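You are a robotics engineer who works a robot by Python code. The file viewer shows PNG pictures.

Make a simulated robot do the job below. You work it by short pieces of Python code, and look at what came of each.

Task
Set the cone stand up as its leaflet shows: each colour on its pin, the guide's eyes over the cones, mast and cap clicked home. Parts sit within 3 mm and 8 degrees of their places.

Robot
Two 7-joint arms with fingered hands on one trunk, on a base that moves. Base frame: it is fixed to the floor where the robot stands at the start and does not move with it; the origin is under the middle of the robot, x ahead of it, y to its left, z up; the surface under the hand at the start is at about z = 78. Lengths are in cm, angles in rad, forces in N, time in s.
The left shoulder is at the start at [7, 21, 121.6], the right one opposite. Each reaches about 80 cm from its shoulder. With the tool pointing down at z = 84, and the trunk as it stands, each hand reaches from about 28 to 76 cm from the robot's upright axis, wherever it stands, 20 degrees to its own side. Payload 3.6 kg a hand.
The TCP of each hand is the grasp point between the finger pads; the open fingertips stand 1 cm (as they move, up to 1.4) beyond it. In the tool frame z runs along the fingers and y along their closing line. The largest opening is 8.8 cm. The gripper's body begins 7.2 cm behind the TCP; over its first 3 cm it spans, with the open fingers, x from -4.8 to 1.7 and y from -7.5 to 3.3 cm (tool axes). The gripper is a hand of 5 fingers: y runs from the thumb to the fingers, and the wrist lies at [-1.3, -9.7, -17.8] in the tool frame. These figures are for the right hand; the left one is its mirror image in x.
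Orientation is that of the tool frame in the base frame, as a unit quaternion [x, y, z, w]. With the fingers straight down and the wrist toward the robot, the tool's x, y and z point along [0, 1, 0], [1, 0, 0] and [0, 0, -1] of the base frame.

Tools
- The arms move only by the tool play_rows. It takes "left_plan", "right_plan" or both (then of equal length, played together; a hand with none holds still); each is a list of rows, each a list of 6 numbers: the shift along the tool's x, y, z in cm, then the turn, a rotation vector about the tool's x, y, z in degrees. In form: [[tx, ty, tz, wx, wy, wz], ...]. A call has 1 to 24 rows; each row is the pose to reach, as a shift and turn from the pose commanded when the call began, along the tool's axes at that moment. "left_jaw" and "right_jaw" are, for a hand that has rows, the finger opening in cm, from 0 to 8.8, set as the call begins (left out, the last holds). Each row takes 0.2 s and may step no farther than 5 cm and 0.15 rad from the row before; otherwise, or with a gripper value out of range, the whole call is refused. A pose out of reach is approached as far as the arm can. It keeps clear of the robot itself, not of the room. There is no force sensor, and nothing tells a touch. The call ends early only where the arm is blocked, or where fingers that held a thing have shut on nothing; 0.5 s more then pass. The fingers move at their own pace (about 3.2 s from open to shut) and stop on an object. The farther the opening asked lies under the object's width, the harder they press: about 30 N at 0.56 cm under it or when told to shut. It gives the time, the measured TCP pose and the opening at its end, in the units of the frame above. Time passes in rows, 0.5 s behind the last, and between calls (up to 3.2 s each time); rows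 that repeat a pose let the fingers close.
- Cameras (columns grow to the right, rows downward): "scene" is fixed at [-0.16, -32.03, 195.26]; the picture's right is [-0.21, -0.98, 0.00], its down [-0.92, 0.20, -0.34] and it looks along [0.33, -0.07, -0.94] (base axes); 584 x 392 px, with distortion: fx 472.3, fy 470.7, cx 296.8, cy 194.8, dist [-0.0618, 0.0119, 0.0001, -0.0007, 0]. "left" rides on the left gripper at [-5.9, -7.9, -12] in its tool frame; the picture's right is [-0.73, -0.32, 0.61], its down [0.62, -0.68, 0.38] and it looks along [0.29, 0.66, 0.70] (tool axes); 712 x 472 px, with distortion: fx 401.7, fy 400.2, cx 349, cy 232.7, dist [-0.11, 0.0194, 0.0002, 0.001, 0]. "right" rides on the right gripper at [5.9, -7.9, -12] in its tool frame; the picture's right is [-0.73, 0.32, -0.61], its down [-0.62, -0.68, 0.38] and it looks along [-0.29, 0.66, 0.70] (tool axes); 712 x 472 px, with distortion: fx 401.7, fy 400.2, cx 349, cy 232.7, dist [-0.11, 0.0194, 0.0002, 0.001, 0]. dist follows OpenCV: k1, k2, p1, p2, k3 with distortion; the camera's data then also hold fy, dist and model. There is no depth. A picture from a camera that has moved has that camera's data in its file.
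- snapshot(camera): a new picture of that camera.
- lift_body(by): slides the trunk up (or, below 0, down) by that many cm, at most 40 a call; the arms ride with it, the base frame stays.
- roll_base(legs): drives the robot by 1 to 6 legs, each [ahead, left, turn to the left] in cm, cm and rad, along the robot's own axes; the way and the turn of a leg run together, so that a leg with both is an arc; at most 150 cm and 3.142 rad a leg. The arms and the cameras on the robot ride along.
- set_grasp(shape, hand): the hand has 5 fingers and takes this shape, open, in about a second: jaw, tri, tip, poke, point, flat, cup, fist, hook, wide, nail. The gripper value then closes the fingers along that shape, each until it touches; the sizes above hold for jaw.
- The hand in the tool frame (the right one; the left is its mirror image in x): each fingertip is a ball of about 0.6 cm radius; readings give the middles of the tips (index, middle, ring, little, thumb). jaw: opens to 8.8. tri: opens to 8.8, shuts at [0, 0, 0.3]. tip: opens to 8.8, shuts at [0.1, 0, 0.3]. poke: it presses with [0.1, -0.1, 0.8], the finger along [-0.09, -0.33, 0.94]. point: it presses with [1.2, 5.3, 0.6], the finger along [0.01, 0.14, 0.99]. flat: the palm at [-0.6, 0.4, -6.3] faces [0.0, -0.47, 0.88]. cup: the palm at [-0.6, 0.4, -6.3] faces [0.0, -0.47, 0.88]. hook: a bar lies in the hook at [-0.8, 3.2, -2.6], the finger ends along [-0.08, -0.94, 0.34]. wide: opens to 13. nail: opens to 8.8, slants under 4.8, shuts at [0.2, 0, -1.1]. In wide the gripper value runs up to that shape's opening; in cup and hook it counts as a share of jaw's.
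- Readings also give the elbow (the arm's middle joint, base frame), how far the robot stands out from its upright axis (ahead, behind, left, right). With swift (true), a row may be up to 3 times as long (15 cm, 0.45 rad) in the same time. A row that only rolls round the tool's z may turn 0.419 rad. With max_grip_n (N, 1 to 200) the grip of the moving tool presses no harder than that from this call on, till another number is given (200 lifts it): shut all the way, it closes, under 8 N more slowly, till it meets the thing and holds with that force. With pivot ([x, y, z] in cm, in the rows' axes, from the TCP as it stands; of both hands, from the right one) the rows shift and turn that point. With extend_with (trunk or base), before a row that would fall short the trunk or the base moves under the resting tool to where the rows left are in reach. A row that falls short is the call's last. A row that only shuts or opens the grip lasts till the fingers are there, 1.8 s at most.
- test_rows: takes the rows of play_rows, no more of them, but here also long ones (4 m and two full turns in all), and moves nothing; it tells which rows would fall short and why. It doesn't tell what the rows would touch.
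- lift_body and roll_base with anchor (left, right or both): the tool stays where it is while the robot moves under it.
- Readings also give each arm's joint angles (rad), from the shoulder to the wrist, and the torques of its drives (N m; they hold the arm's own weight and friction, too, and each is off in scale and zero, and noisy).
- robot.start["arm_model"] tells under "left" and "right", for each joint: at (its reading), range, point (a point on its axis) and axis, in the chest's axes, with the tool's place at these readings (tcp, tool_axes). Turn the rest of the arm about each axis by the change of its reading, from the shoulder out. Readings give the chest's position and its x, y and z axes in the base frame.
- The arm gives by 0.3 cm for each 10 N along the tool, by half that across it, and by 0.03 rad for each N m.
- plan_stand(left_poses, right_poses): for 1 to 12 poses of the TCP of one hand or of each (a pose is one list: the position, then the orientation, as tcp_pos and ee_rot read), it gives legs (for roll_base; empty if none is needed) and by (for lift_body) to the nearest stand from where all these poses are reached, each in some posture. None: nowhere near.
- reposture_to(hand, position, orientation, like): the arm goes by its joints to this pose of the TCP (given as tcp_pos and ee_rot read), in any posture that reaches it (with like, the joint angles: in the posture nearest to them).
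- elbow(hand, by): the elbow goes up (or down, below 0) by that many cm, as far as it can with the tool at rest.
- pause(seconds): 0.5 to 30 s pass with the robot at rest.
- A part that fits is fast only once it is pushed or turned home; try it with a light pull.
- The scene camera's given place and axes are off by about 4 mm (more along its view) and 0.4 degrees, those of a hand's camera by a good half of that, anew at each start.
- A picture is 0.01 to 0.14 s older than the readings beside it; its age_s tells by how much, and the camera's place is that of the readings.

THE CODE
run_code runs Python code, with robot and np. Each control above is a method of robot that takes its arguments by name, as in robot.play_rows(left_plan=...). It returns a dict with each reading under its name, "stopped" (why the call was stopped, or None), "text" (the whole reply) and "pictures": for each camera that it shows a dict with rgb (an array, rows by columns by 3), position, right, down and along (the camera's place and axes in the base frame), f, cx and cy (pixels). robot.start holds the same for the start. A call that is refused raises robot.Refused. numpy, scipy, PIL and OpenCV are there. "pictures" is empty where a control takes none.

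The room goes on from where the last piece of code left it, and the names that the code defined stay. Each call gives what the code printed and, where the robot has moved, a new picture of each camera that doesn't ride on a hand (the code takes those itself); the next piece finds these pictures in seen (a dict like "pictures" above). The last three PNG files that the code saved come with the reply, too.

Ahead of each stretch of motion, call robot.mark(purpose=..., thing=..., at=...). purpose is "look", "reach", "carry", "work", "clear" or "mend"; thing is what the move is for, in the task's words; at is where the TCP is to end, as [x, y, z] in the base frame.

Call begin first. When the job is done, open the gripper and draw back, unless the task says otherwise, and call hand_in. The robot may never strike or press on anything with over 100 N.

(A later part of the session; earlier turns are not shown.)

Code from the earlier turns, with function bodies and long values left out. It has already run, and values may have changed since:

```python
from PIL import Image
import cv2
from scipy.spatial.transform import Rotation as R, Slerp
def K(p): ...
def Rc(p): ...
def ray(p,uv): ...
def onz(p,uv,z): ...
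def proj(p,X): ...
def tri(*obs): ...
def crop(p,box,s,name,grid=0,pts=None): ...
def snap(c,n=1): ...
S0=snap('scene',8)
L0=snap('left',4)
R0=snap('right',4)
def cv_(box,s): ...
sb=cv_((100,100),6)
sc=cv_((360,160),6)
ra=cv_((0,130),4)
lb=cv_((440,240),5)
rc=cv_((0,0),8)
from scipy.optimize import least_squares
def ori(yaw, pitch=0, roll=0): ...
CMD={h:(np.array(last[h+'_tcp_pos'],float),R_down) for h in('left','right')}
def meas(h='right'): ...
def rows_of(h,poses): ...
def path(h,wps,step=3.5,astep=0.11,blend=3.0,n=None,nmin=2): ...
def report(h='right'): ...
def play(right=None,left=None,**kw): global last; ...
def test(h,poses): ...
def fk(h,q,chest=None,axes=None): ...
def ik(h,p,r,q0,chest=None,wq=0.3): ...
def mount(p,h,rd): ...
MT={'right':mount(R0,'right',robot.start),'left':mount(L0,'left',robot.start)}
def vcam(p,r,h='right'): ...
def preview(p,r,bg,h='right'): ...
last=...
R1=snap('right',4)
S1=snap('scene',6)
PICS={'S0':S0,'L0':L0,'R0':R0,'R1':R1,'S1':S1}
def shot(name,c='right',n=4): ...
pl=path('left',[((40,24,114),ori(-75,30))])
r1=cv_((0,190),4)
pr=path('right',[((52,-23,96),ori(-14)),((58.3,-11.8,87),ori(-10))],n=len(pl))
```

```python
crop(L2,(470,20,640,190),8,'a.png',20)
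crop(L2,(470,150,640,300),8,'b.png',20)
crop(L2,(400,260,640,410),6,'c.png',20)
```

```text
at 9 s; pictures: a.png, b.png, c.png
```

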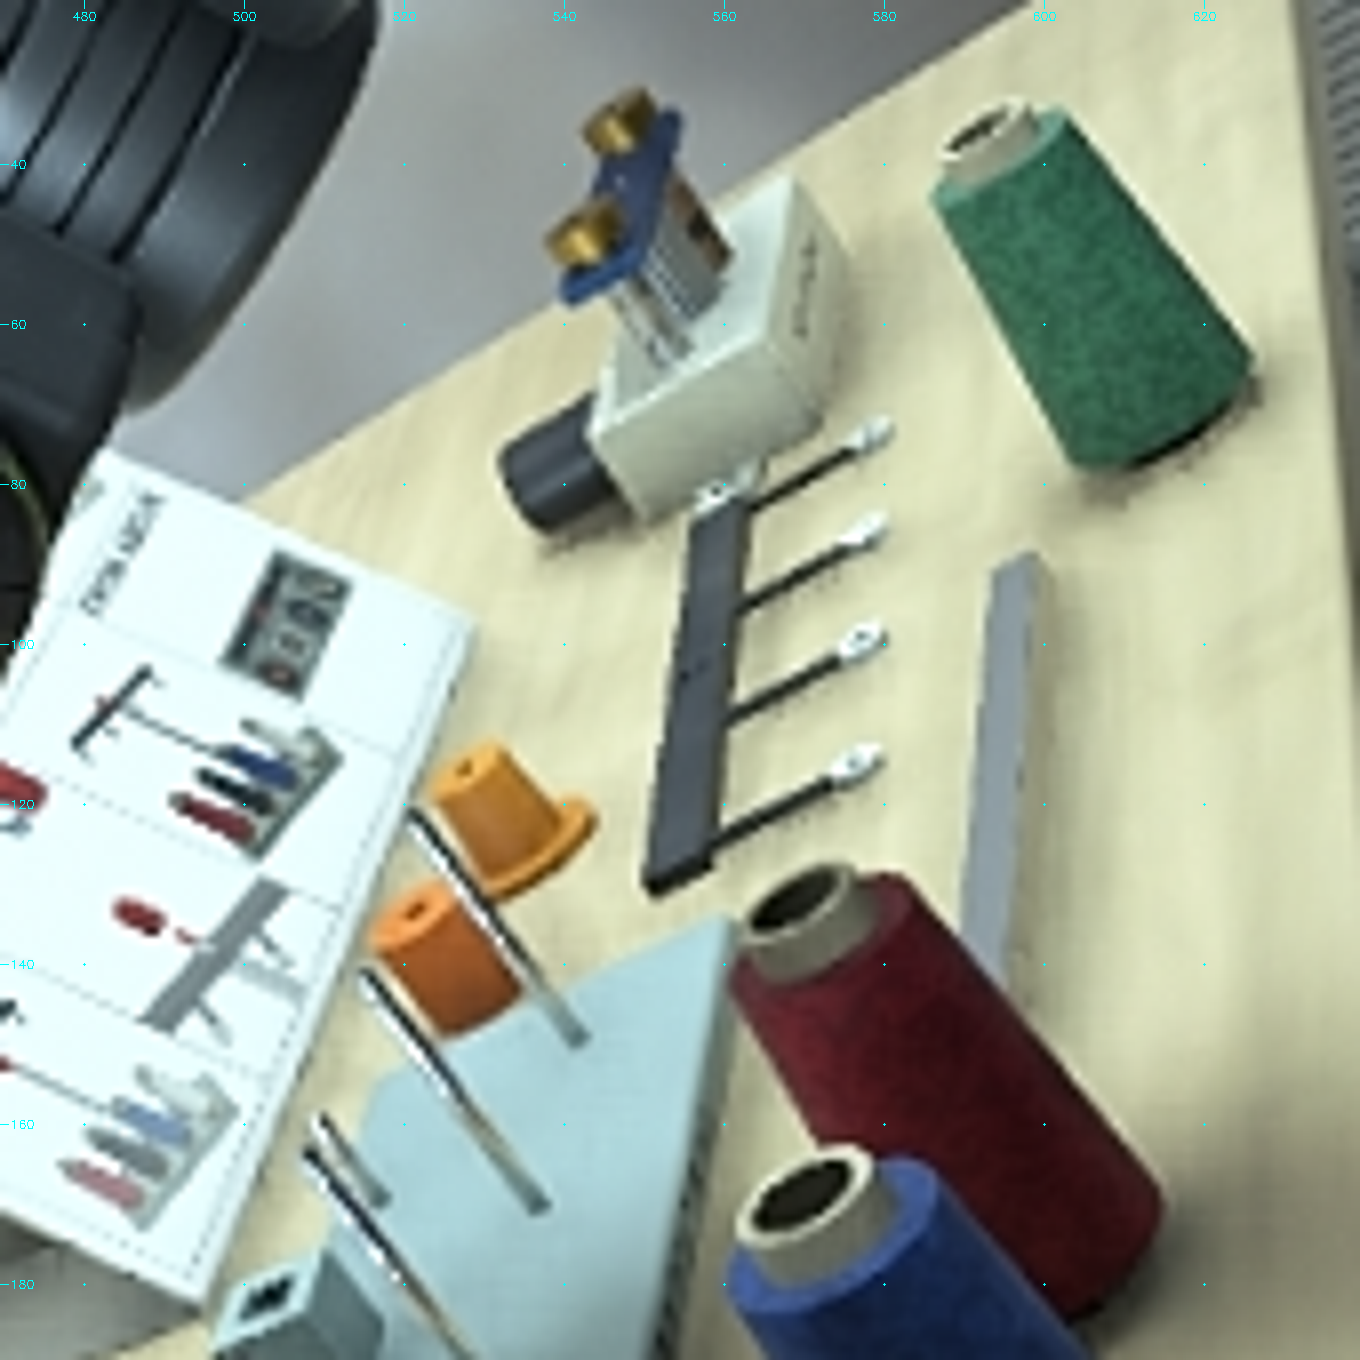

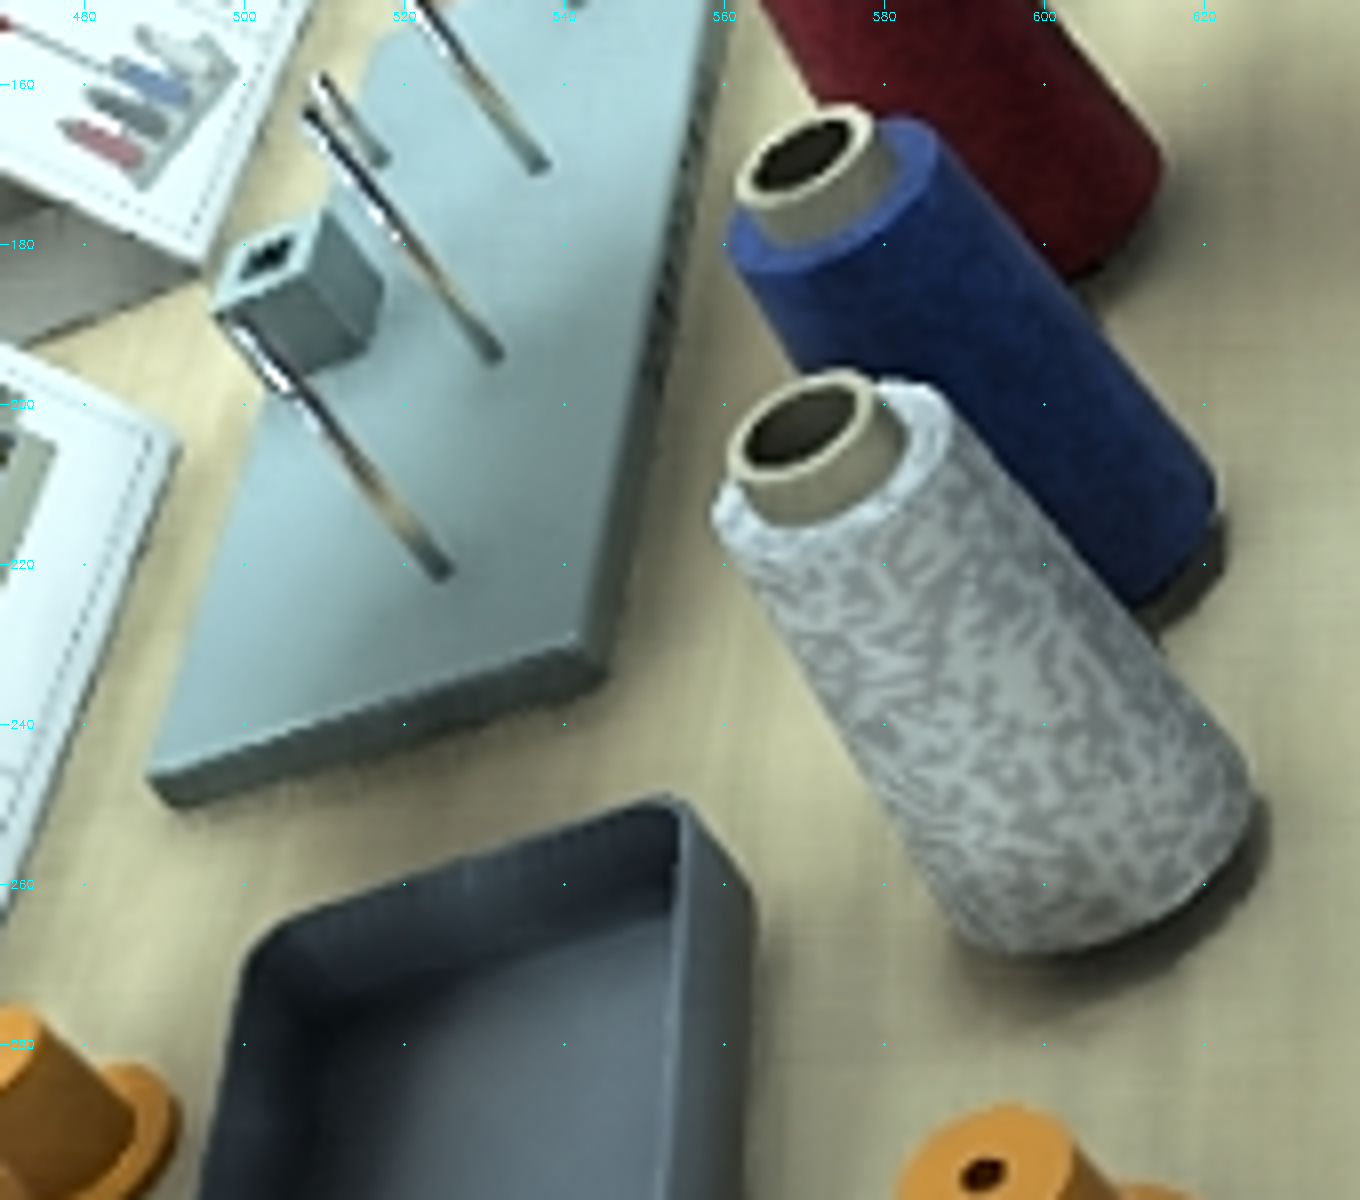

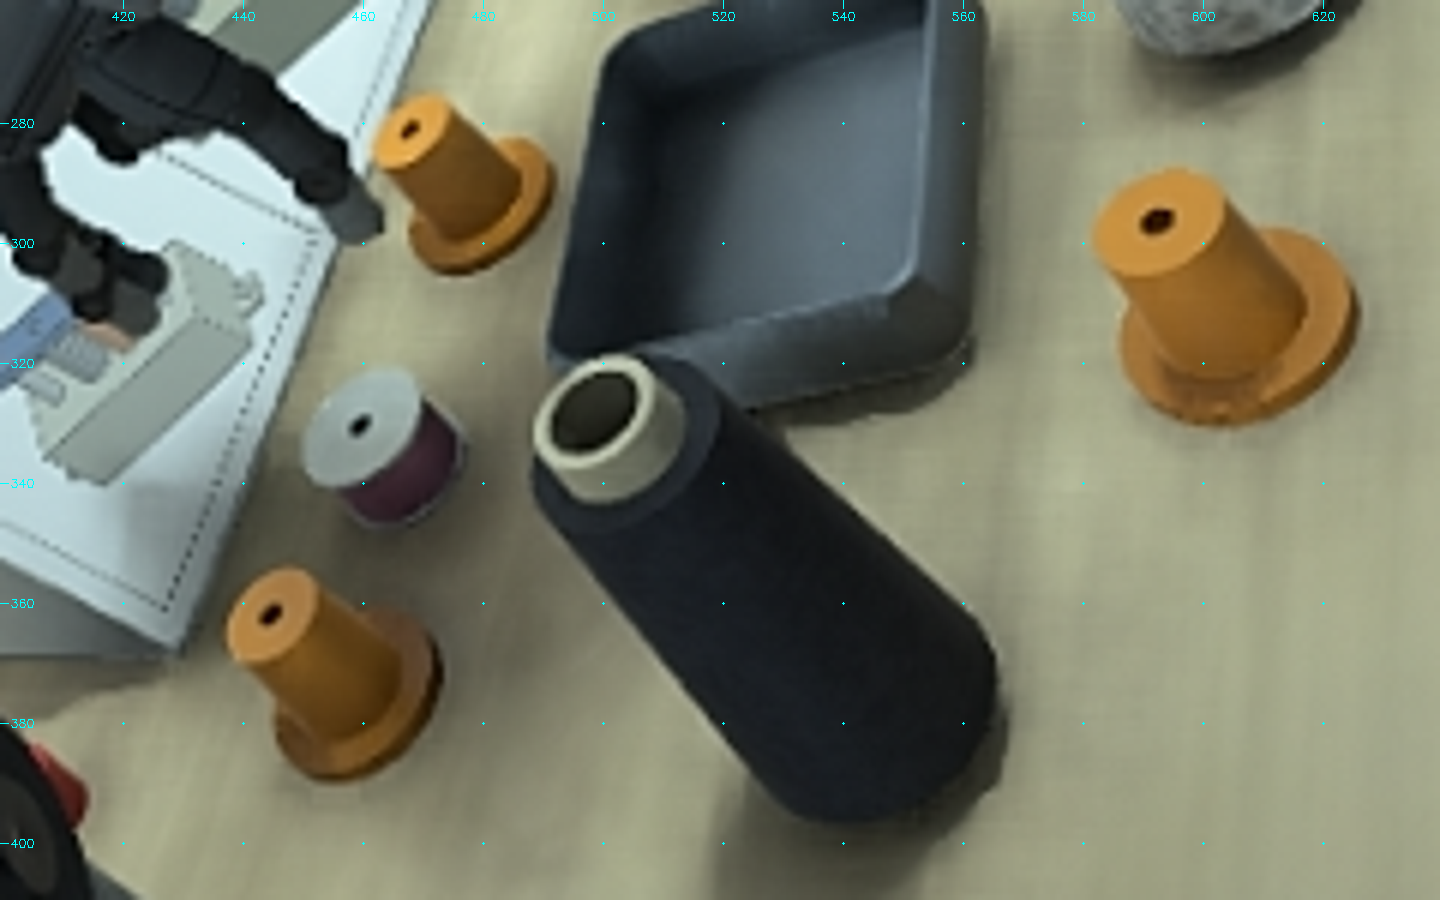

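```python
import scipy.sparse as sp, time
from scipy.optimize._numdiff import approx_derivative, group_columns
from scipy.ndimage import map_coordinates, gaussian_filter, label as ndlabel
la=cv_((470,20),8); l2b=cv_((470,150),8); lc=cv_((400,260),6); s2=cv_((230,145),6); f2=cv_((0,0),2)
def blob(p,uv,rad):
    g=p['rgb'].astype(float).max(2); g=(g/255)**2.2; s=6
    xs=np.arange(-rad*s,rad*s+1)/s
    for it in range(2):
        X,Y=np.meshgrid(xs+uv[0],xs+uv[1]); a=map_coordinates(g,[Y,X],order=3,mode='nearest'); rr=np.hypot(X-uv[0],Y-uv[1])
        lo=a[rr<1.5].min(); hi=np.median(a[(rr>rad*.8)&(rr<rad)]); m=a<(lo+hi)/2
        lab,_=ndlabel(m); c=len(xs)//2; 
        if lab[c,c]==0: return uv
        m=lab==lab[c,c]; uv=(X[m].mean(),Y[m].mean())
    return uv
OBS={} # (pic,name)->(u,v,sigma)
def add(pic,name,uv,sig=0.4,b=0):
    if b:
        uv2=blob(PICS[pic],uv,b)
        if np.hypot(uv2[0]-uv[0],uv2[1]-uv[1])>1: print('blob moved',pic,name,uv,uv2)
        else: uv=uv2; sig=min(sig,0.2)
    if pic[0]=='S': pic='S0'
    OBS[pic,name]=(uv[0],uv[1],sig)
for pic,n,uv,b in[('S0','bob',sb(465,307),4),('L0','bob',lb(794,357),8),('R0','bob',rc(424,175),7),('R2','bob',f2(528,641),12),('L2','bob',lc(361,425),5),
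 ('S0','seatB',sb(661,313),3),('L0','seatB',lb(1301,180),8),('R0','seatB',rc(753,563),6),('R1','seatB',f2(15,202),8),('R2','seatB',f2(806,857),12),('L2','seatB',lc(410,129),4),
 ('S0','seatA',sb(300,292),3),('L0','seatA',lb(449,471),8),('R2','seatA',f2(318,432),15),('L2','seatA',lc(271,614),5),
 ('S0','seatC',sb(361,762),3),('L2','seatC',lc(1157,220),6),('S0','seatD',sc(366,152),3),('L2','seatD',la(466,766),0),('R0','seatD',f2(709,916),6),
 ('S2','roller',s2(954,211),4),('L2','roller',la(417,910),0),('R1','roller',f2(902,892),8)]: add(pic,n,uv,0.3,b)
for pic,n,uv,s in[('S0','cap',sb(294,124),.5),('L0','cap',lb(234,153),.7),('R2','cap',f2(450,221),1.5),
 ('S0','black',sb(140,528),.3),('L2','black',lc(594,411),.3),('S0','white',sb(565,740),.3),('L2','white',l2b(800,425),.3),('S0','blue',sb(774,750),.3),('L2','blue',l2b(802,155),.3),('S0','red',sb(1066,761),.3),('L2','red',la(796,902),.3),('R0','red',ra(31,628),.7),('S0','green',sc(560,605),.3),('L2','green',la(980,130),.3),
 ('S0','sock',sb(1259,408),.3),('R0','sock',ra(853,508),.3),('R1','sock',r1(1178,569),.4),('L2','sock',l2b(266,255),.3),
 ('S0','p1t',sb(953,442),.5),('R0','p1t',ra(461,124),.4),('R1','p1t',r1(530,339),.4),('L2','p1t',l2b(230,319),.7),
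 ('S0','p2t',sb(1148,467),.5),('R0','p2t',ra(650,401),.4),('R1','p2t',r1(1002,663),.4),('L2','p2t',l2b(312,110),.5),
 ('S2','p3t',s2(560,223),.5),('R0','p3t',ra(847,680),.4),('L2','p3t',la(366,971),.5),
 ('S2','p4t',s2(757,249),.5),('R0','p4t',ra(1049,952),.4),('L2','p4t',la(413,812),.5),
 ('S2','pst',s2(663,158),.6),('R0','pst',ra(1021,736),.6),('L2','pst',la(317,1115),.5),
 ('S0','p1b',sb(968,518),.6),('R0','p1b',ra(408,283),.7),('R1','p1b',r1(436,487),.7),('L2','p1b',l2b(442,573),.5),
 ('S0','p2b',sb(1150,542),.6),('R0','p2b',ra(573,521),.7),('R1','p2b',r1(810,733),.7),('L2','p2b',l2b(494,356),.5),
 ('S2','p3b',s2(552,294),.6),('R0','p3b',ra(741,760),.7),('L2','p3b',l2b(541,167),.5),
 ('S2','p4b',s2(736,318),.6),('R0','p4b',ra(915,992),.7),('L2','p4b',la(580,1041),.5),
 ('S2','psb',s2(658,187),.6),('R0','psb',ra(974,762),.7),('L2','psb',l2b(382,160),.5),
 ('L0','fBL',lb(497,178),.5),('R2','fBL',f2(521,402),.5),('L2','fBL',lc(166,609),.5),('R0','fBR',ra(950,441),.5),('R1','fBR',r1(1192,374),.4),('L2','fBR',l2b(164,443),.6),
 ('R0','lug',ra(1031,338),.3),('R1','lug',r1(1277,224),.3),('L0','lug4',f2(1267,477),.7),('R2','lug4',f2(1046,891),.7),('R1','lug4',f2(71,94),.7),('R0','lug4',f2(245,98),.7),
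 ('S0','lTL',f2(305,55),.7),('L0','lTL',f2(814,90),.7),('R0','lTR',f2(869,220),1),('R1','lTR',f2(1108,111),.7),
 ('S2','e1',s2(972,505),.3),('L2','e1',la(857,762),.4),('S2','e2',s2(1158,521),.3),('L2','e2',la(862,636),.4),('S0','e3',sc(564,449),.3),('L2','e3',la(866,529),.5),('S0','e4',sc(750,465),.3),('L2','e4',la(871,431),.5),('S0','ghole',sc(469,318),.3),('L2','ghole',la(697,668),.7),
 ('S0','cBR',sc(836,134),.6),('L2','cBR',la(479,622),.6),('S2','cBL',s2(694,59),.6),('L2','cBL',la(201,1305),.6),('R0','cBL',ra(1135,668),.6),('R1','cTL',f2(1222,256),.7),('L2','cTL',f2(768,262),1),('S0','cTL',(340+160/6-.5,40+62/6-.5),1.5)]: add(pic,n,uv,s)
MN={'right':(np.array([5.9,-7.9,-12.]),None),'left':(np.array([-5.9,-7.9,-12.]),None)}
MN['right']=(MN['right'][0],R.concatenate([mount(PICS[k],'right',PICS[k]['rd'])[1] for k in('R0','R1','R2')]).mean())
MN['left']=(MN['left'][0],R.concatenate([mount(PICS[k],'left',PICS[k]['rd'])[1] for k in('L0','L2')]).mean())
POSE={};PT={};ME={'R':np.zeros(6),'L':np.zeros(6)};PL={}
def cam(k):
    c=dict(PICS[k]); kk='S0' if k[0]=='S' else k
    t,r=POSE[kk] if kk in POSE else prior(kk); M=r.as_matrix(); c.update(position=t,right=M[:,0],down=M[:,1],along=M[:,2]); return c
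def rawposes(k):
    p=PICS[k]; out=[(np.array(p['position']),R.from_matrix(Rc(p)))]
    if k[0]!='S':
        h='right' if k[0]=='R' else 'left'; t=np.array(p['rd'][h+'_tcp_pos']); r=R.from_quat(p['rd'][h+'_ee_rot']); out.append((t+r.apply(MN[h][0]),r*MN[h][1]))
    return out
def prior(k):
    o=rawposes(k); t=np.mean([a for a,b in o],0); r=R.concatenate([b for a,b in o]).mean()
    if k[0]=='S': return t,r
    m=ME[k[0]]; return t+r.apply(m[:3]),r*R.from_rotvec(m[3:])
def pj(Xc,I):
    x=Xc[:,0]/Xc[:,2];y=Xc[:,1]/Xc[:,2];r2=x*x+y*y;I=np.atleast_2d(I);d=1+I[:,4]*r2+I[:,5]*r2*r2
    return np.stack([I[:,0]*(x*d+2*I[:,6]*x*y+I[:,7]*(r2+2*x*x))+I[:,2],I[:,1]*(y*d+I[:,6]*(r2+2*y*y)+2*I[:,7]*x*y)+I[:,3]],1)
def intr(p): return np.r_[p['f'],p['fy'],p['cx'],p['cy'],p['dist'][:4]]
INT0={k[0]:intr(PICS[k]) for k in('S0','L0','R0')}; INT={k:v.copy() for k,v in INT0.items()}
_cam=cam
def cam(k):
    c=_cam(k); I=INT[k[0]]; c.update(f=I[0],fy=I[1],cx=I[2],cy=I[3],dist=np.r_[I[4:8],0]); return c
EQ=[(a,b,2,.01) for a,b in[('seatA','seatB'),('seatA','seatC'),('seatA','seatD'),('black','white'),('black','blue'),('black','red'),('black','green'),('p1t','p2t'),('p1t','p3t'),('p1t','p4t'),('p1b','p2b'),('p1b','p3b'),('p1b','p4b'),('p1b','psb'),('e1','e2'),('e1','e3'),('e1','e4')]]+[(f'p{i}t',f'p{i}b',j,.005) for i in'1234s' for j in(0,1)]
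ISIG=np.array([1,1,1,1,.003,.002,.0003,.0003])
def BA(iters=6,verbose=True):
    from collections import Counter
    cnt=Counter(n for k,n in OBS); keys=[(k,n) for k,n in OBS if cnt[n]>=2]
    pics=sorted({k for k,n in keys}); names=sorted({n for k,n in keys})
    for k in pics:
        if k not in POSE: POSE[k]=prior(k)
    for n in names:
        if n not in PT: PT[n]=tri(*[(cam(k),OBS[k,m][:2]) for k,m in keys if m==n])[0]
    pi={k:i for i,k in enumerate(pics)}; ni={n:i for i,n in enumerate(names)}; nP=len(pics); nN=len(names)
    oi=np.array([pi[k] for k,n in keys]); oj=np.array([ni[n] for k,n in keys]); O=np.array([OBS[k] for k in keys]); ci=np.array(['RLS'.index(k[0]) for k,n in keys])
    R0s=R.concatenate([POSE[k][1] for k in pics]); o1=6*nP; o2=o1+3*nN; o3=o2+12; o4=o3+24; pls=sorted(PL)
    x=np.r_[np.concatenate([np.r_[POSE[k][0],0,0,0] for k in pics]),np.concatenate([PT[n] for n in names]),ME['R'],ME['L'],INT['R'],INT['L'],INT['S'],np.array([PL[k] for k in pls]).ravel()]
    pr=[(pi[k],'RL'.index(k[0]),t,r,PICS[k].get('ps',1)) for k in pics if k[0]!='S' for t,r in rawposes(k)]
    pri=np.array([a[0] for a in pr]);prm=np.array([a[1] for a in pr]);prt=np.array([a[2] for a in pr]);prr=R.concatenate([a[3] for a in pr]);prs=np.array([a[4] for a in pr])[:,None]
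    eq=[(ni[a],ni[b],j,s) for a,b,j,s in EQ if a in ni and b in ni]
    pp=np.array([(ni[n],pls.index(n[0])) for n in names if n[1]=='_' and n[0] in pls],int).reshape(-1,2)
    st,sr=rawposes('S0')[0]; I0=np.array([INT0[c] for c in'RLS']); w=np.ones(len(keys))
    def f(x):
        Pp=x[:o1].reshape(-1,6);X=x[o1:o2].reshape(-1,3);M=x[o2:o3].reshape(2,6);I=x[o3:o4].reshape(3,8);Q=x[o4:].reshape(-1,3);Rs=R0s*R.from_rotvec(Pp[:,3:]);Rm=Rs.as_matrix()
        e=(pj(np.einsum('nij,ni->nj',Rm[oi],X[oj]-Pp[oi,:3]),I[ci])-O[:,:2])/O[:,2:]*w[:,None]
        e2=np.c_[(Pp[pri,:3]-prt-prr.apply(M[prm,:3]))/.1,((prr*R.from_rotvec(M[prm,3:])).inv()*Rs[pri]).as_rotvec()/.0025]/prs
        e3=np.r_[(Pp[pi['S0'],:3]-st)/.5,(sr.inv()*Rs[pi['S0']]).as_rotvec()/.007]
        e4=M/np.array([.2,.2,.3,.004,.004,.004]); e5=[(X[a,j]-X[b,j])/s for a,b,j,s in eq]; e6=(I-I0)/ISIG
        Y=X[pp[:,0]];q=Q[pp[:,1]]; e7=(Y[:,0]-(q[:,0]+q[:,1]*(Y[:,1]+40)+q[:,2]*(Y[:,2]-85)))/.01
        return np.r_[e.ravel(),e2.ravel(),e3,e4.ravel(),e5,e6.ravel(),e7]
    S=sp.lil_matrix((len(f(x)),len(x)),dtype=int);r=0
    for a,b,c in zip(oi,oj,ci): S[r:r+2,6*a:6*a+6]=1;S[r:r+2,o1+3*b:o1+3*b+3]=1;S[r:r+2,o3+8*c:o3+8*c+8]=1;r+=2
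    for a,m in zip(pri,prm): S[r:r+6,6*a:6*a+6]=1;S[r:r+6,o2+6*m:o2+6*m+6]=1;r+=6
    S[r:r+6,6*pi['S0']:6*pi['S0']+6]=1;r+=6
    for i in range(12): S[r,o2+i]=1;r+=1
    for a,b,j,s in eq: S[r,o1+3*a+j]=1;S[r,o1+3*b+j]=1;r+=1
    for i in range(24): S[r,o3+i]=1;r+=1
    for a,b in pp: S[r,o1+3*a:o1+3*a+3]=1;S[r,o4+3*b:o4+3*b+3]=1;r+=1
    S=S.tocsr(); g=group_columns(S)
    for it in range(iters):
        if it>=2: w[:]=1; e=np.linalg.norm(f(x)[:2*len(keys)].reshape(-1,2),axis=1); w[:]=1/np.sqrt(1+(e/2)**2)
        J=approx_derivative(f,x,method='2-point',abs_step=1e-6,sparsity=(S,g)); H=(J.T@J).toarray(); x=x-np.linalg.solve(H+1e-6*np.eye(len(x)),J.T@f(x))
    w[:]=1; e=f(x)[:2*len(keys)].reshape(-1,2)*O[:,2:]
    for k in pics: a=x[6*pi[k]:6*pi[k]+6]; POSE[k]=(a[:3].copy(),POSE[k][1]*R.from_rotvec(a[3:]))
    for n in names: PT[n]=x[o1+3*ni[n]:o1+3*ni[n]+3].copy()
    ME['R']=x[o2:o2+6].copy();ME['L']=x[o2+6:o3].copy()
    for i,c in enumerate('RLS'): INT[c]=x[o3+8*i:o3+8*i+8].copy()
    for i,k in enumerate(pls): PL[k]=x[o4+3*i:o4+3*i+3].copy()
    global RES; RES={k:v for k,v in zip(keys,e)}
    if verbose:
        sd=np.sqrt(np.diag(np.linalg.inv(H+1e-6*np.eye(len(x)))))
        for k in pics:
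            m=ME.get(k[0],np.zeros(6))
            print(k,(oi==pi[k]).sum(),'med %.2f'%np.median(np.linalg.norm(e[oi==pi[k]],axis=1)),*[(POSE[k][0]-t-r.apply(m[:3]),(POSE[k][1]*(r*R.from_rotvec(m[3:])).inv()).as_rotvec(degrees=True)) for t,r in rawposes(k)])
        print('ME',{k:(v[:3],np.degrees(v[3:])) for k,v in ME.items()},'sd',sd[o2:o2+3],np.degrees(sd[o2+3:o2+6])); print({c:((INT[c]-INT0[c])/ISIG) for c in INT})
        print('bad',[(k,v) for k,v in RES.items() if np.linalg.norm(v)>3*OBS[k][2] and k[1][1]!='_'])
t0=time.time();BA();print(time.time()-t0)
for n in PT: print(n,PT[n])
```

```text
L0 7 med 0.09 (array([0.04, 0.02, 0.01]), array([ 0.02, -0.03, -0.02])) (array([-0.03, -0.03, -0.01]), array([-0.03,  0.02,  0.05]))
L2 32 med 0.20 (array([-0.01,  0.01,  0.  ]), array([0.03, 0.04, 0.03])) (array([ 0.01,  0.01, -0.  ]), array([ 0.01, -0.04, -0.  ]))
R0 20 med 0.20 (array([-0.  , -0.1 , -0.02]), array([ 0.05,  0.02, -0.02])) (array([0.06, 0.13, 0.02]), array([-0.11,  0.03, -0.  ]))
R1 12 med 0.19 (array([-0.05,  0.04, -0.05]), array([ 0.03, -0.03, -0.07])) (array([-0.07, -0.02,  0.01]), array([0.07, 0.01, 0.06]))
R2 6 med 0.08 (array([-0.08, -0.05,  0.04]), array([-0.09,  0.03,  0.09])) (array([ 0.14, -0.01, -0.02]), array([ 0.04, -0.05, -0.06]))
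S0 32 med 0.12 (array([-0.21, -0.17,  0.15]), array([ 0.06, -0.28,  0.15]))
ME {'R': (array([0.09, 0.1 , 0.18]), array([-0.05, -0.05, -0.04])), 'L': (array([-0.03, -0.01, -0.07]), array([-0.13, -0.02, -0.06]))} sd [0.12 0.13 0.15] [0.15 0.14 0.12]
{'S': array([-0.22, -0.05,  0.02,  0.06, -0.14, -0.02,  0.16,  0.06]), 'L': array([-0.04, -0.06,  0.15, -0.27, -0.17, -0.2 ,  0.12,  0.01]), 'R': array([-0.08,  0.47,  0.31,  0.09, -0.04, -0.21, -0.21,  0.16])}
bad [(('L2', 'fBR'), array([-1.75, -0.83])), (('L0', 'lug4'), array([89.57,  0.56])), (('R2', 'lug4'), array([  7.74, -12.97])), (('R0', 'lug4'), array([-7.28, -7.93]))]
0.06251835823059082
black [47.75  1.05 89.32]
blue [ 33.24 -22.7   89.32]
bob [ 59.34 -11.52  80.54]
cBL [ 49.87 -55.88  78.78]
cBR [ 33.49 -94.51  78.65]
cTL [ 63.77 -61.9  104.75]
cap [70.8  -4.63 79.94]
e1 [ 26.85 -62.45  78.96]
e2 [ 24.48 -70.09  78.96]
e3 [ 22.09 -77.71  78.96]
e4 [ 19.71 -85.37  78.96]
fBL [66.56 -9.16 79.48]
fBR [ 52.   -46.53  79.52]
ghole [ 28.53 -75.39  79.19]
green [ 14.23 -71.58  89.32]
lTL [ 80.92 -13.61 104.42]
lTR [ 65.11 -52.51 104.86]
lug [ 54.51 -46.26  83.17]
lug4 [ 56.36 -21.92  88.59]
p1b [ 44.97 -31.8   79.95]
p1t [ 44.97 -31.8   88.35]
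p2b [ 42.26 -39.36  79.95]
p2t [ 42.26 -39.36  88.35]
p3b [ 39.52 -46.85  79.95]
p3t [ 39.52 -46.85  88.35]
p4b [ 36.84 -54.41  79.95]
p4t [ 36.84 -54.41  88.35]
psb [ 43.42 -52.53  79.95]
pst [ 43.42 -52.53  83.25]
red [ 30.49 -33.76  89.32]
roller [ 39.04 -64.48  82.02]
seatA [60.84 -4.67 82.14]
seatB [ 56.42 -20.3   82.14]
seatC [38.54 -5.04 82.14]
seatD [ 35.89 -72.19  82.14]
sock [ 46.17 -45.02  82.95]
white [ 35.32 -14.76  89.32]
at 9 s; pictures: none, as the robot has not moved
```

```python
for k in [k for k in OBS if k[1]=='lug4']: del OBS[k]
del OBS['L2','fBR']; PT.pop('lug4')
def plane_of(ns):
    Y=np.array([PT[n] for n in ns]); return np.linalg.lstsq(np.c_[np.ones(len(Y)),Y[:,1]+40,Y[:,2]-85],Y[:,0],rcond=None)[0]
PL['A']=plane_of(['fBL','fBR','lTL','lTR','lug']); PL['B']=plane_of(['cBL','cBR','cTL'])
def plane(k):
    q=PL[k]; n=np.array([1,-q[1],-q[2]]); n/=np.linalg.norm(n); e1=np.cross(n,[0,0,1]); e1/=np.linalg.norm(e1); return np.array([q[0],-40,85]),n,e1,np.cross(e1,n)
def onplane(c,uv,k):
    o,n,_,_=plane(k); a,d=ray(c,uv); return a+d*((o-a)@n)/(d@n)
def inside(X,k,m=0.9):
    o,n,e1,e2=plane(k); a,b=(PT['lTL'],PT['fBR']+.6*e1-.6*e2) if k=='A' else (PT['cTL'],PT['cBR'])
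    return a@e1+m<X@e1<b@e1-m and b@e2+m<X@e2<a@e2-m
def proj(c,X):
    X=np.atleast_2d(X).astype(float); return pj((X-c['position'])@Rc(c),intr(c)).squeeze()
def vis(c,X,m=4):
    X=np.atleast_2d(X); Xc=(X-c['position'])@Rc(c); uv=np.atleast_2d(proj(c,X)); h,w=c['rgb'].shape[:2]
    return (Xc[:,2]>0)&(np.hypot(Xc[:,0],Xc[:,1])<1.4*Xc[:,2])&(uv[:,0]>m)&(uv[:,0]<w-1-m)&(uv[:,1]>m)&(uv[:,1]<h-1-m)
GR={}
def gray(k):
    if k not in GR: GR[k]=gaussian_filter((PICS[k]['rgb'].astype(np.float32).mean(2)/255)**1.5,0.6)
    return GR[k]
REF={}
def patch(c,k,X,pl,res,n):
    o,nn,e1,e2=plane(pl); a=np.arange(-n,n+1)*res; A,B=np.meshgrid(a,a); Q=X+A.reshape(-1,1)*e1+B.reshape(-1,1)*e2
    uv=proj(c,Q); return map_coordinates(gray(k),[uv[:,1],uv[:,0]],order=1,mode='nearest').reshape(A.shape).astype(np.float32)
def newfeat(k):
    c=cam(k); g=gray(k); fs=cv2.goodFeaturesToTrack(g,400,0.01,9,blockSize=7); cnt=0
    for uv in fs[:,0].astype(float):
        for pl in PL:
            X=onplane(c,uv,pl)
            if not inside(X,pl) or not vis(c,X,12)[0]: continue
            d=np.linalg.norm(X-c['position'])
            if any(n[0]==pl and np.linalg.norm(X-r[2])<1.6 and r[3]<1.6*d for n,r in REF.items() if (n in PT or r[0]==k)): continue
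            n=f'{pl}_{len(REF)}'; REF[n]=(k,uv,X,d); OBS[k,n]=(uv[0],uv[1],.3); cnt+=1
    return cnt
def match(k,search=6,thr=0.88):
    c=cam(k); cs={}; cnt=0
    for n,(rk,uv,X,d) in REF.items():
        if rk==k: continue
        OBS.pop((k,n),None)
        if rk not in cs: cs[rk]=cam(rk)
        X=onplane(cs[rk],uv,n[0])
        if not vis(c,X,10)[0]: continue
        r_a=d/cs[rk]['f']; r_b=np.linalg.norm(X-c['position'])/c['f']
        if max(r_a,r_b)>4*min(r_a,r_b): continue
        res=max(r_a,r_b)/2
        sg=lambda r:np.sqrt(2.4**2-(r/res)**2)
        a=gaussian_filter(patch(cs[rk],rk,X,n[0],res,16),sg(r_a)); b=gaussian_filter(patch(c,k,X,n[0],res,16+2*search),sg(r_b))
        if a.std()<0.015 or a.max()<0.2: continue
        m=cv2.matchTemplate(b,a,cv2.TM_CCOEFF_NORMED); i,j=np.unravel_index(m.argmax(),m.shape)
        if m[i,j]<thr or min(i,j)<1 or max(i,j)>len(m)-2: continue
        Hs=np.array([[m[i,j+1]+m[i,j-1]-2*m[i,j],(m[i+1,j+1]+m[i-1,j-1]-m[i+1,j-1]-m[i-1,j+1])/4],[0,m[i+1,j]+m[i-1,j]-2*m[i,j]]]); Hs[1,0]=Hs[0,1]
        ev=np.linalg.eigvalsh(-Hs)
        if ev[0]<0.15*ev[1]: continue
        dd=-np.linalg.solve(Hs,[(m[i,j+1]-m[i,j-1])/2,(m[i+1,j]-m[i-1,j])/2]); o,nn,e1,e2=plane(n[0])
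        u=proj(c,X+res*((j+dd[0]-2*search)*e1+(i+dd[1]-2*search)*e2)); OBS[k,n]=(u[0],u[1],.3*max(1,r_a/r_b)); cnt+=1
    return cnt
def prune():
    for k,v in RES.items():
        if k[1][1]=='_' and k in OBS and np.linalg.norm(v)>3*OBS[k][2] and REF[k[1]][0]!=k[0]: del OBS[k]
ks=['R1','R2','R0','L0','L2','S0']
print([newfeat(k) for k in ks[:4]])
for it in range(2):
    print([match(k) for k in ks]); BA(verbose=False); prune()
BA()
for n in PT:
    if n[1]!='_': print(n,PT[n],end='; ')
def showm(k):
    a=PICS[k]['rgb'].copy()
    for (kk,n),e in RES.items():
        if kk==k and (kk,n) in OBS:
            u=np.array(OBS[kk,n][:2]); cv2.circle(a,tuple(map(int,u)),2,(0,255,0),-1); cv2.line(a,tuple(map(int,u)),tuple(map(int,u+20*e)),(255,0,0),1)
    return a
Image.fromarray(np.vstack([np.hstack([showm('R0'),showm('R1')]),np.hstack([showm('R2'),showm('L2')])])).save('a.png')
```

```text
[83, 37, 116, 44]
[54, 20, 65, 29, 104, 182]
[54, 20, 66, 28, 103, 184]
L0 77 med 0.06 (array([0.05, 0.02, 0.02]), array([ 0.02, -0.04, -0.04])) (array([-0.03, -0.02,  0.  ]), array([-0.03,  0.  ,  0.03]))
L2 124 med 0.13 (array([-0.  ,  0.01, -0.  ]), array([0.04, 0.06, 0.05])) (array([ 0.01,  0.01, -0.01]), array([ 0.02, -0.03,  0.01]))
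R0 174 med 0.05 (array([-0.01, -0.1 , -0.04]), array([ 0.02,  0.01, -0.01])) (array([0.05, 0.13, 0.  ]), array([-0.14,  0.02,  0.  ]))
R1 125 med 0.06 (array([-0.05,  0.03, -0.04]), array([ 0.04, -0.02, -0.06])) (array([-0.07, -0.02,  0.02]), array([0.07, 0.02, 0.08]))
R2 40 med 0.06 (array([-0.08, -0.05,  0.05]), array([-0.06,  0.02,  0.09])) (array([ 0.14, -0.01, -0.01]), array([ 0.07, -0.05, -0.06]))
S0 216 med 0.10 (array([-0.2 , -0.29,  0.17]), array([ 0.09, -0.24,  0.17]))
ME {'R': (array([0.05, 0.13, 0.22]), array([-0.03, -0.08, -0.08])), 'L': (array([-0.08, -0.01, -0.15]), array([-0.12, -0.04, -0.05]))} sd [0.11 0.13 0.14] [0.11 0.11 0.09]
{'S': array([ 0.06, -0.41,  0.17,  0.26,  0.07,  0.02,  0.12, -0.01]), 'L': array([-0.15, -0.12, -0.27, -0.43,  0.17, -0.09,  0.07,  0.19]), 'R': array([ 0.42,  0.35,  0.21,  0.16, -0.08,  0.09, -0.16,  0.42])}
bad []
black [47.77  1.04 89.25]; blue [ 33.24 -22.73  89.25]; bob [ 59.36 -11.53  80.45]; cBL [ 49.88 -55.89  78.71]; cBR [ 33.5  -94.51  78.57]; cTL [ 63.84 -61.9  104.67]; cap [70.86 -4.62 79.84]; e1 [ 26.85 -62.46  78.88]; e2 [ 24.48 -70.11  78.88]; e3 [ 22.09 -77.72  78.88]; e4 [ 19.72 -85.39  78.88]; fBL [66.6  -9.15 79.39]; fBR [ 51.97 -46.51  79.54]; ghole [ 28.54 -75.4   79.12]; green [ 14.23 -71.6   89.25]; lTL [ 80.92 -13.63 104.47]; lTR [ 65.13 -52.47 104.79]; lug [ 54.52 -46.26  83.11]; p1b [ 44.97 -31.82  79.88]; p1t [ 44.97 -31.82  88.29]; p2b [ 42.26 -39.37  79.88]; p2t [ 42.26 -39.37  88.29]; p3b [ 39.53 -46.87  79.88]; p3t [ 39.53 -46.87  88.29]; p4b [ 36.85 -54.43  79.88]; p4t [ 36.85 -54.43  88.29]; psb [ 43.43 -52.55  79.88]; pst [ 43.43 -52.55  83.18]; red [ 30.48 -33.8   89.25]; roller [ 39.06 -64.5   81.94]; seatA [60.86 -4.66 82.06]; seatB [ 56.43 -20.31  82.06]; seatC [38.54 -5.06 82.06]; seatD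 [ 35.92 -72.21  82.06]; sock [ 46.17 -45.03  82.88]; white [ 35.32 -14.79  89.26];
at 9 s; pictures: a.png
```

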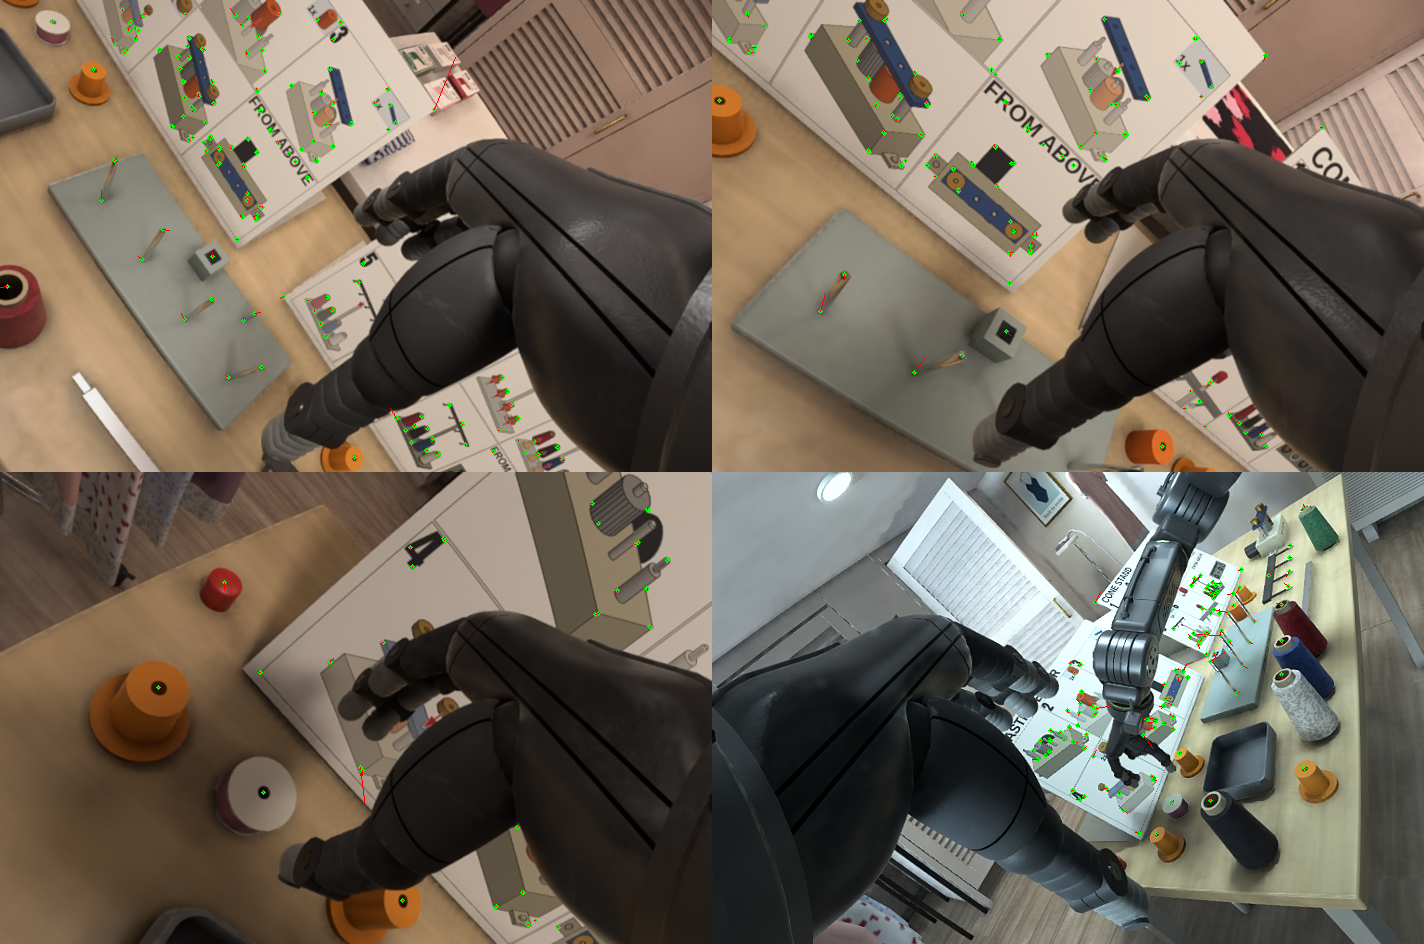

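```python
def circ(c,r,z=0,Rm=None,n=72):
    a=np.linspace(0,2*np.pi,n,endpoint=False); X=np.c_[r*np.cos(a),r*np.sin(a),np.full(n,z)]
    return np.array(c)+(X if Rm is None else X@Rm.T)
def frame_to(c,o,ax):
    ax=np.array(ax,float); ax=ax/np.linalg.norm(ax); d=c['position']-o; h=d@ax; e=d-h*ax; D=np.linalg.norm(e); e/=D; return ax,e,np.cross(ax,e),h,D
def arc(c,o,ax,r,z,a0=-180,a1=175,n=40):
    # angle 0 faces the camera; + is counter-clockwise from above
    ax,e,g,h,D=frame_to(c,np.array(o),ax); a=np.radians(np.linspace(a0,a1,n))[:,None]
    return np.array(o)+z*ax+r*(np.cos(a)*e+np.sin(a)*g)
def side(c,o,ax,r0,z0,r1,z1,sg,f0=0,f1=1,n=16):
    ax,e,g,h,D=frame_to(c,np.array(o),ax); k=(r1-r0)/(z1-z0); a=sg*np.arccos(np.clip((r0+k*(h-z0))/D,-1,1)); t=np.linspace(f0,f1,n)[:,None]
    return np.array(o)+(z0+t*(z1-z0))*ax+(r0+t*(r1-r0))*(np.cos(a)*e+np.sin(a)*g)
def line(A,B,f0=.12,f1=.88,n=14):
    t=np.linspace(f0,f1,n)[:,None]; return np.array(A)*(1-t)+np.array(B)*t
def edges(c,X,s,gmin=2.5):
    uv=proj(c,X); T=np.gradient(uv,axis=0); T/=np.linalg.norm(T,axis=1)[:,None]+1e-9; N=np.c_[-T[:,1],T[:,0]]
    if '_f' not in c: c['_f']=gaussian_filter(c['rgb'].astype(float),(.6,.6,0))
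    ds=np.arange(-s-.5,s+.51,.25); Q=uv[:,None]+ds[None,:,None]*N[:,None]
    v=np.stack([map_coordinates(c['_f'][...,k],[Q[...,1],Q[...,0]],order=1,mode='nearest') for k in range(3)],-1)
    if 'cw' in c: v=v@c['cw']
    g=np.linalg.norm(v[:,4:]-v[:,:-4],axis=2); g=gaussian_filter(g,(0,1.2)); d=ds[2:-2]; i=g.argmax(1); ok=(i>0)&(i<len(d)-1)&vis(c,X,2); i=np.clip(i,1,len(d)-2); a=np.arange(len(i))
    off=d[i]+.25*(g[a,i-1]-g[a,i+1])/(2*(g[a,i-1]+g[a,i+1]-2*g[a,i])-1e-9); off=np.where(ok,off,0); ok&=g[a,i]>gmin
    if 'mask' in c: ok&=~c['mask'][np.clip(uv[:,1].round().astype(int),0,c['rgb'].shape[0]-1),np.clip(uv[:,0].round().astype(int),0,c['rgb'].shape[1]-1)]
    return uv+off[:,None]*N,N,ok*np.clip(g[a,i]/12,0,1)
def efit(model,x0,sig=None,ss=(4,2.5,1.5,1.2),xp=None,pr=True):
    x=np.array(x0,float); xp=x.copy() if xp is None else np.array(xp,float); sig=np.full(len(x),5.) if sig is None else np.array(sig,float)
    for s in ss:
        E=[edges(c,X,s) for c,X in model(x)]
        def f(x): return np.concatenate([((proj(c,X)-e[0])*e[1]).sum(1)*e[2]/.4 for (c,X),e in zip(model(x),E)])
        w=1
        for it in range(3):
            r=least_squares(lambda x:np.r_[f(x)*w,(x-xp)/sig],x); x=r.x; w=1/np.sqrt(1+(f(x)/max(1,s*.7))**2)
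    e=f(x)*.4; sd=np.sqrt(np.diag(np.linalg.inv(r.jac.T@r.jac)))
    if pr: print('fit',np.round(x,3).tolist(),'sd',np.round(sd,3).tolist(),'n',(e!=0).sum(),'/',len(e),'mad %.2f'%np.median(np.abs(e[e!=0])))
    return x
def overlay(c,curves,box=None,s=None,name=None,gam=.7,pad=25,size=700):
    uv=np.vstack([np.atleast_2d(proj(c,X))[vis(c,X,-20)] for cc,X in curves if cc is c])
    if box is None:
        m=(uv.min(0)+uv.max(0))/2; h=int(np.ptp(uv,axis=0).max()/2+pad); box=(int(m[0])-h,int(m[1])-h,int(m[0])+h,int(m[1])+h)
    s=s or size/(box[2]-box[0]); W,H=int(round((box[2]-box[0])*s)),int(round((box[3]-box[1])*s))
    a=np.array(Image.fromarray((255*(c['rgb']/255)**gam).astype(np.uint8)).crop(box).resize((W,H),Image.BICUBIC))
    for u,v in uv: cv2.circle(a,(int(((u-box[0]+.5)*s-.5)*16),int(((v-box[1]+.5)*s-.5)*16)),20,(0,255,0),-1,cv2.LINE_AA,4)
    if name: Image.fromarray(a).save(name)
    return a
def save(name,*ims): Image.fromarray(np.hstack(ims)).save(name)
Z=np.array([0,0,1.])
C={k:cam(k) for k in PICS}
def m_bob(x):
    o=x[:3]; out=[]
    for k in('R2','L2','R0','L0'):
        c=C[k]; out+=[(c,arc(c,o,Z,x[3],0)),(c,arc(c,o,Z,x[4],0,n=16))]
        if k!='L0': out+=[(c,arc(c,o,Z,x[3],-x[5],-60,60,16))]
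    return out
xb=efit(m_bob,[*PT['bob'],1.9,.33,2.1],ss=(3,2,1.2,1))
def seat_curves(c,o,ax,d,top=True):
    # o: centre of top; d: rtop, rhole, rbase, depth of flange top, rflange, height
    out=[(c,side(c,o,ax,d[2],-d[3],d[0],0,sg,.15,.9)) for sg in(1,-1)]+[(c,arc(c,o,ax,d[4],-d[3],-120,120,50))]
    if top: out+=[(c,arc(c,o,ax,d[0],0)),(c,arc(c,o,ax,d[1],0,n=16))]
    return out
def m_seat(x):
    out=[]
    for n,kk in[('seatA',('R2','L2','L0')),('seatB',('R0','R1','L2','L0')),('seatC',('L2',))]:
        for k in kk:
            out+=seat_curves(C[k],PT[n],Z,x)
            if k in('L2','R0'): out+=[(C[k],arc(C[k],PT[n],Z,x[4],-x[5],-60,60,16))]
    return out
xs_=efit(m_seat,[1.3,.34,1.55,3.3,2.3,3.7],ss=(2.5,1.5,1,1))
save('a.png',overlay(C['R2'],m_bob(xb)+m_seat(xs_)),overlay(C['L2'],m_bob(xb)+m_seat(xs_)))
def toolcam(p,h='right'):
    m=ME[h[0].upper()]; t=MN[h][0]+MN[h][1].apply(m[:3]); M=(MN[h][1]*R.from_rotvec(m[3:])).as_matrix(); c=dict(p); c.update(position=t,right=M[:,0],down=M[:,1],along=M[:,2]); return c
def toolpose(k):
    h='right' if k[0]=='R' else 'left'; tc=toolcam(PICS[k],h); t,r=POSE[k]; rt=r*R.from_matrix(Rc(tc)).inv(); return t-rt.apply(tc['position']),rt
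tc=toolcam(C['R2']); tips=np.array(R2['rd']['right_fingertips'])
save('b.png',overlay(tc,[(tc,arc(tc,t,t-tc['position']+1e-3,.6,0)) for t in tips[[0,1,4]]],gam=.5),overlay(C['R0'],m_bob(xb)+m_seat(xs_)))
print(toolpose('R2')[0])
```

```text
fit [59.357, -11.532, 80.444, 1.907, 0.329, 1.713] sd [0.005, 0.004, 0.009, 0.003, 0.005, 0.021] n 248 / 272 mad 0.12
fit [1.347, 0.335, 1.565, 3.303, 2.39, 3.809] sd [0.002, 0.003, 0.006, 0.007, 0.002, 0.011] n 936 / 1168 mad 0.13
[ 58.35 -11.63  87.  ]
at 9 s; pictures: a.png, b.png
```

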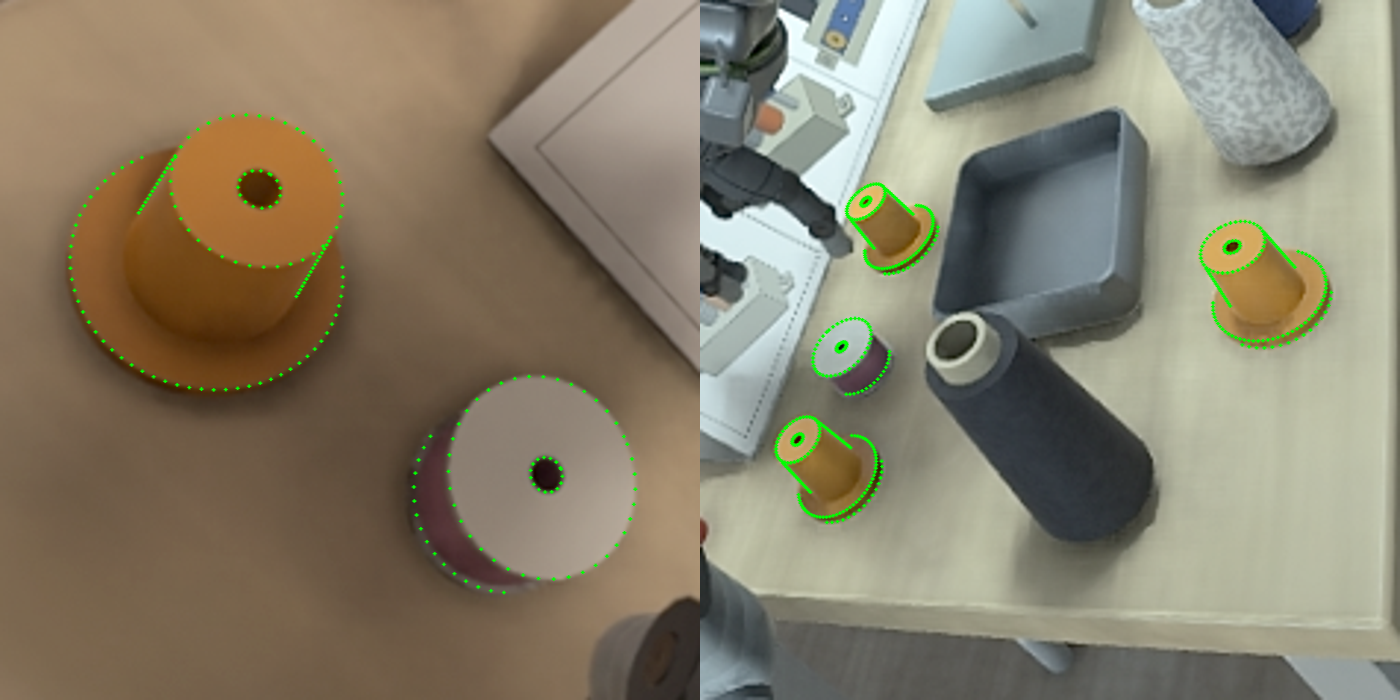

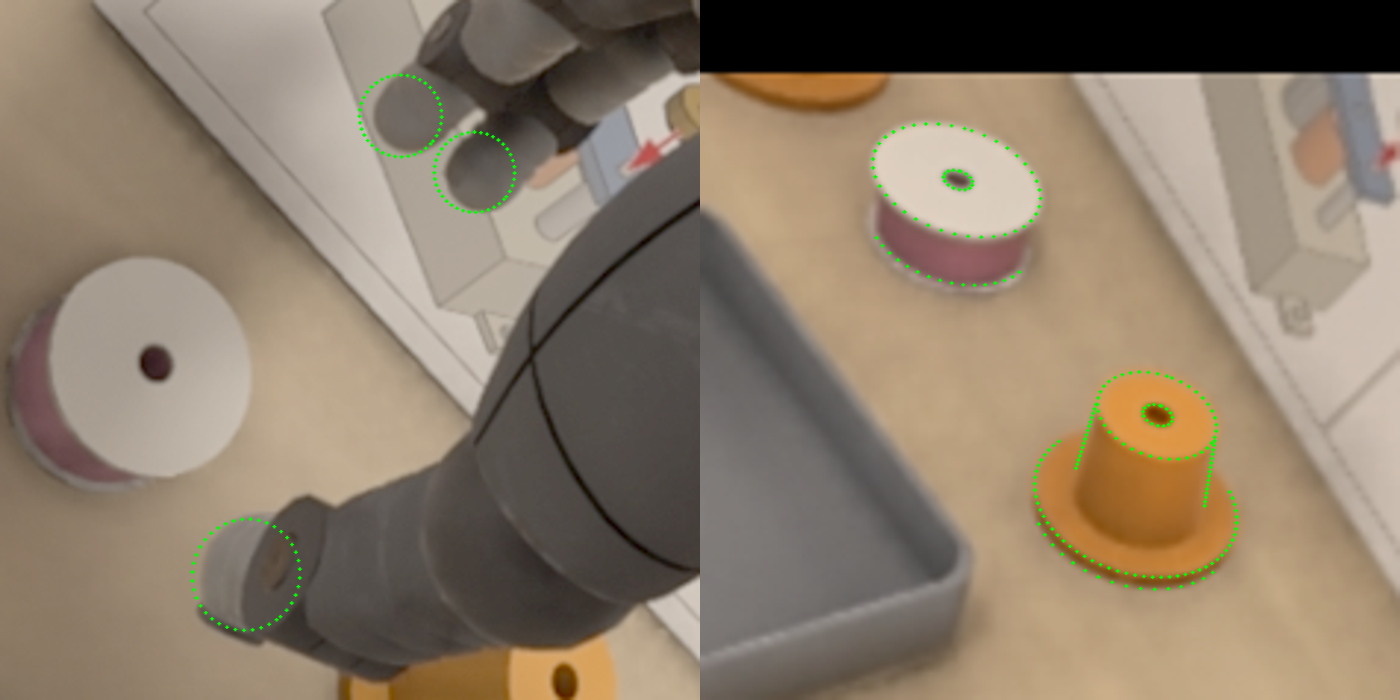

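```python
NS=[3]
def loc(k=None,new=False,v=False):
    if k is None: k=f'R{NS[0]}'; NS[0]+=1; shot(k)
    h='right' if k[0]=='R' else 'left'
    n=match(k,8); BA(4,False); n=match(k,3)
    if new:
        newfeat(k)
        for kk in list(POSE): match(kk,3)
    BA(5,False); prune(); BA(4,v)
    if k not in POSE: POSE[k]=prior(k)
    t,r=toolpose(k); c,rc_=PICS[k]['cmd']; e=[np.linalg.norm(v) for kk,v in RES.items() if kk[0]==k]
    print(k,'n',len(e),'med %.2f'%np.median(e),'tool',t,'true-cmd',t-c,(r*rc_.inv()).as_rotvec(degrees=True),'true-read',t-PICS[k]['rd'][h+'_tcp_pos'])
    C[k]=cam(k); return k
play(right=path('right',[((59.33,-11.63,83),ori(-10)),((59.33,-11.63,79.72),ori(-10),.6)],step=2.5,blend=1.5))
k=loc(); crop(PICS[k],(0,0,712,472),2,'a.png')
c=C[k]; save('b.png',overlay(c,[(c,arc(c,xb[:3],Z,xb[3],0)),(c,arc(c,xb[:3],Z,xb[4],0)),(c,arc(c,xb[:3],Z,xb[3],-2.1,-90,90))]),overlay(c,seat_curves(c,PT['seatA'],Z,xs_)))
```

```text
right t 10.2 stop None tcp [ 59.33 -11.68  79.68] meas-cmd [-0.   -0.05 -0.04] rot err(base,deg) [-0.   -0.    0.02] open 5.75
   q [1.082, 0.48, -1.613, 1.395, 0.489, -1.066, 1.456] tau [13.15, 0.57, 4.77, 0.94, -0.44, 0.23, -0.04] elbow [31.97, -32.62, 108.05] chest [0.26, 0.18, 121.56]
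R3 mount [  6.11  -8.05 -12.08] [-0.01  0.31  0.06]
R3 n 4 med 0.18 tool [ 59.31 -11.54  79.72] true-cmd [-0.02  0.09  0.  ] [ 0.09 -0.03  0.  ] true-read [-0.02  0.14  0.04]
at 10 s; pictures: scene, a.png, b.png
```

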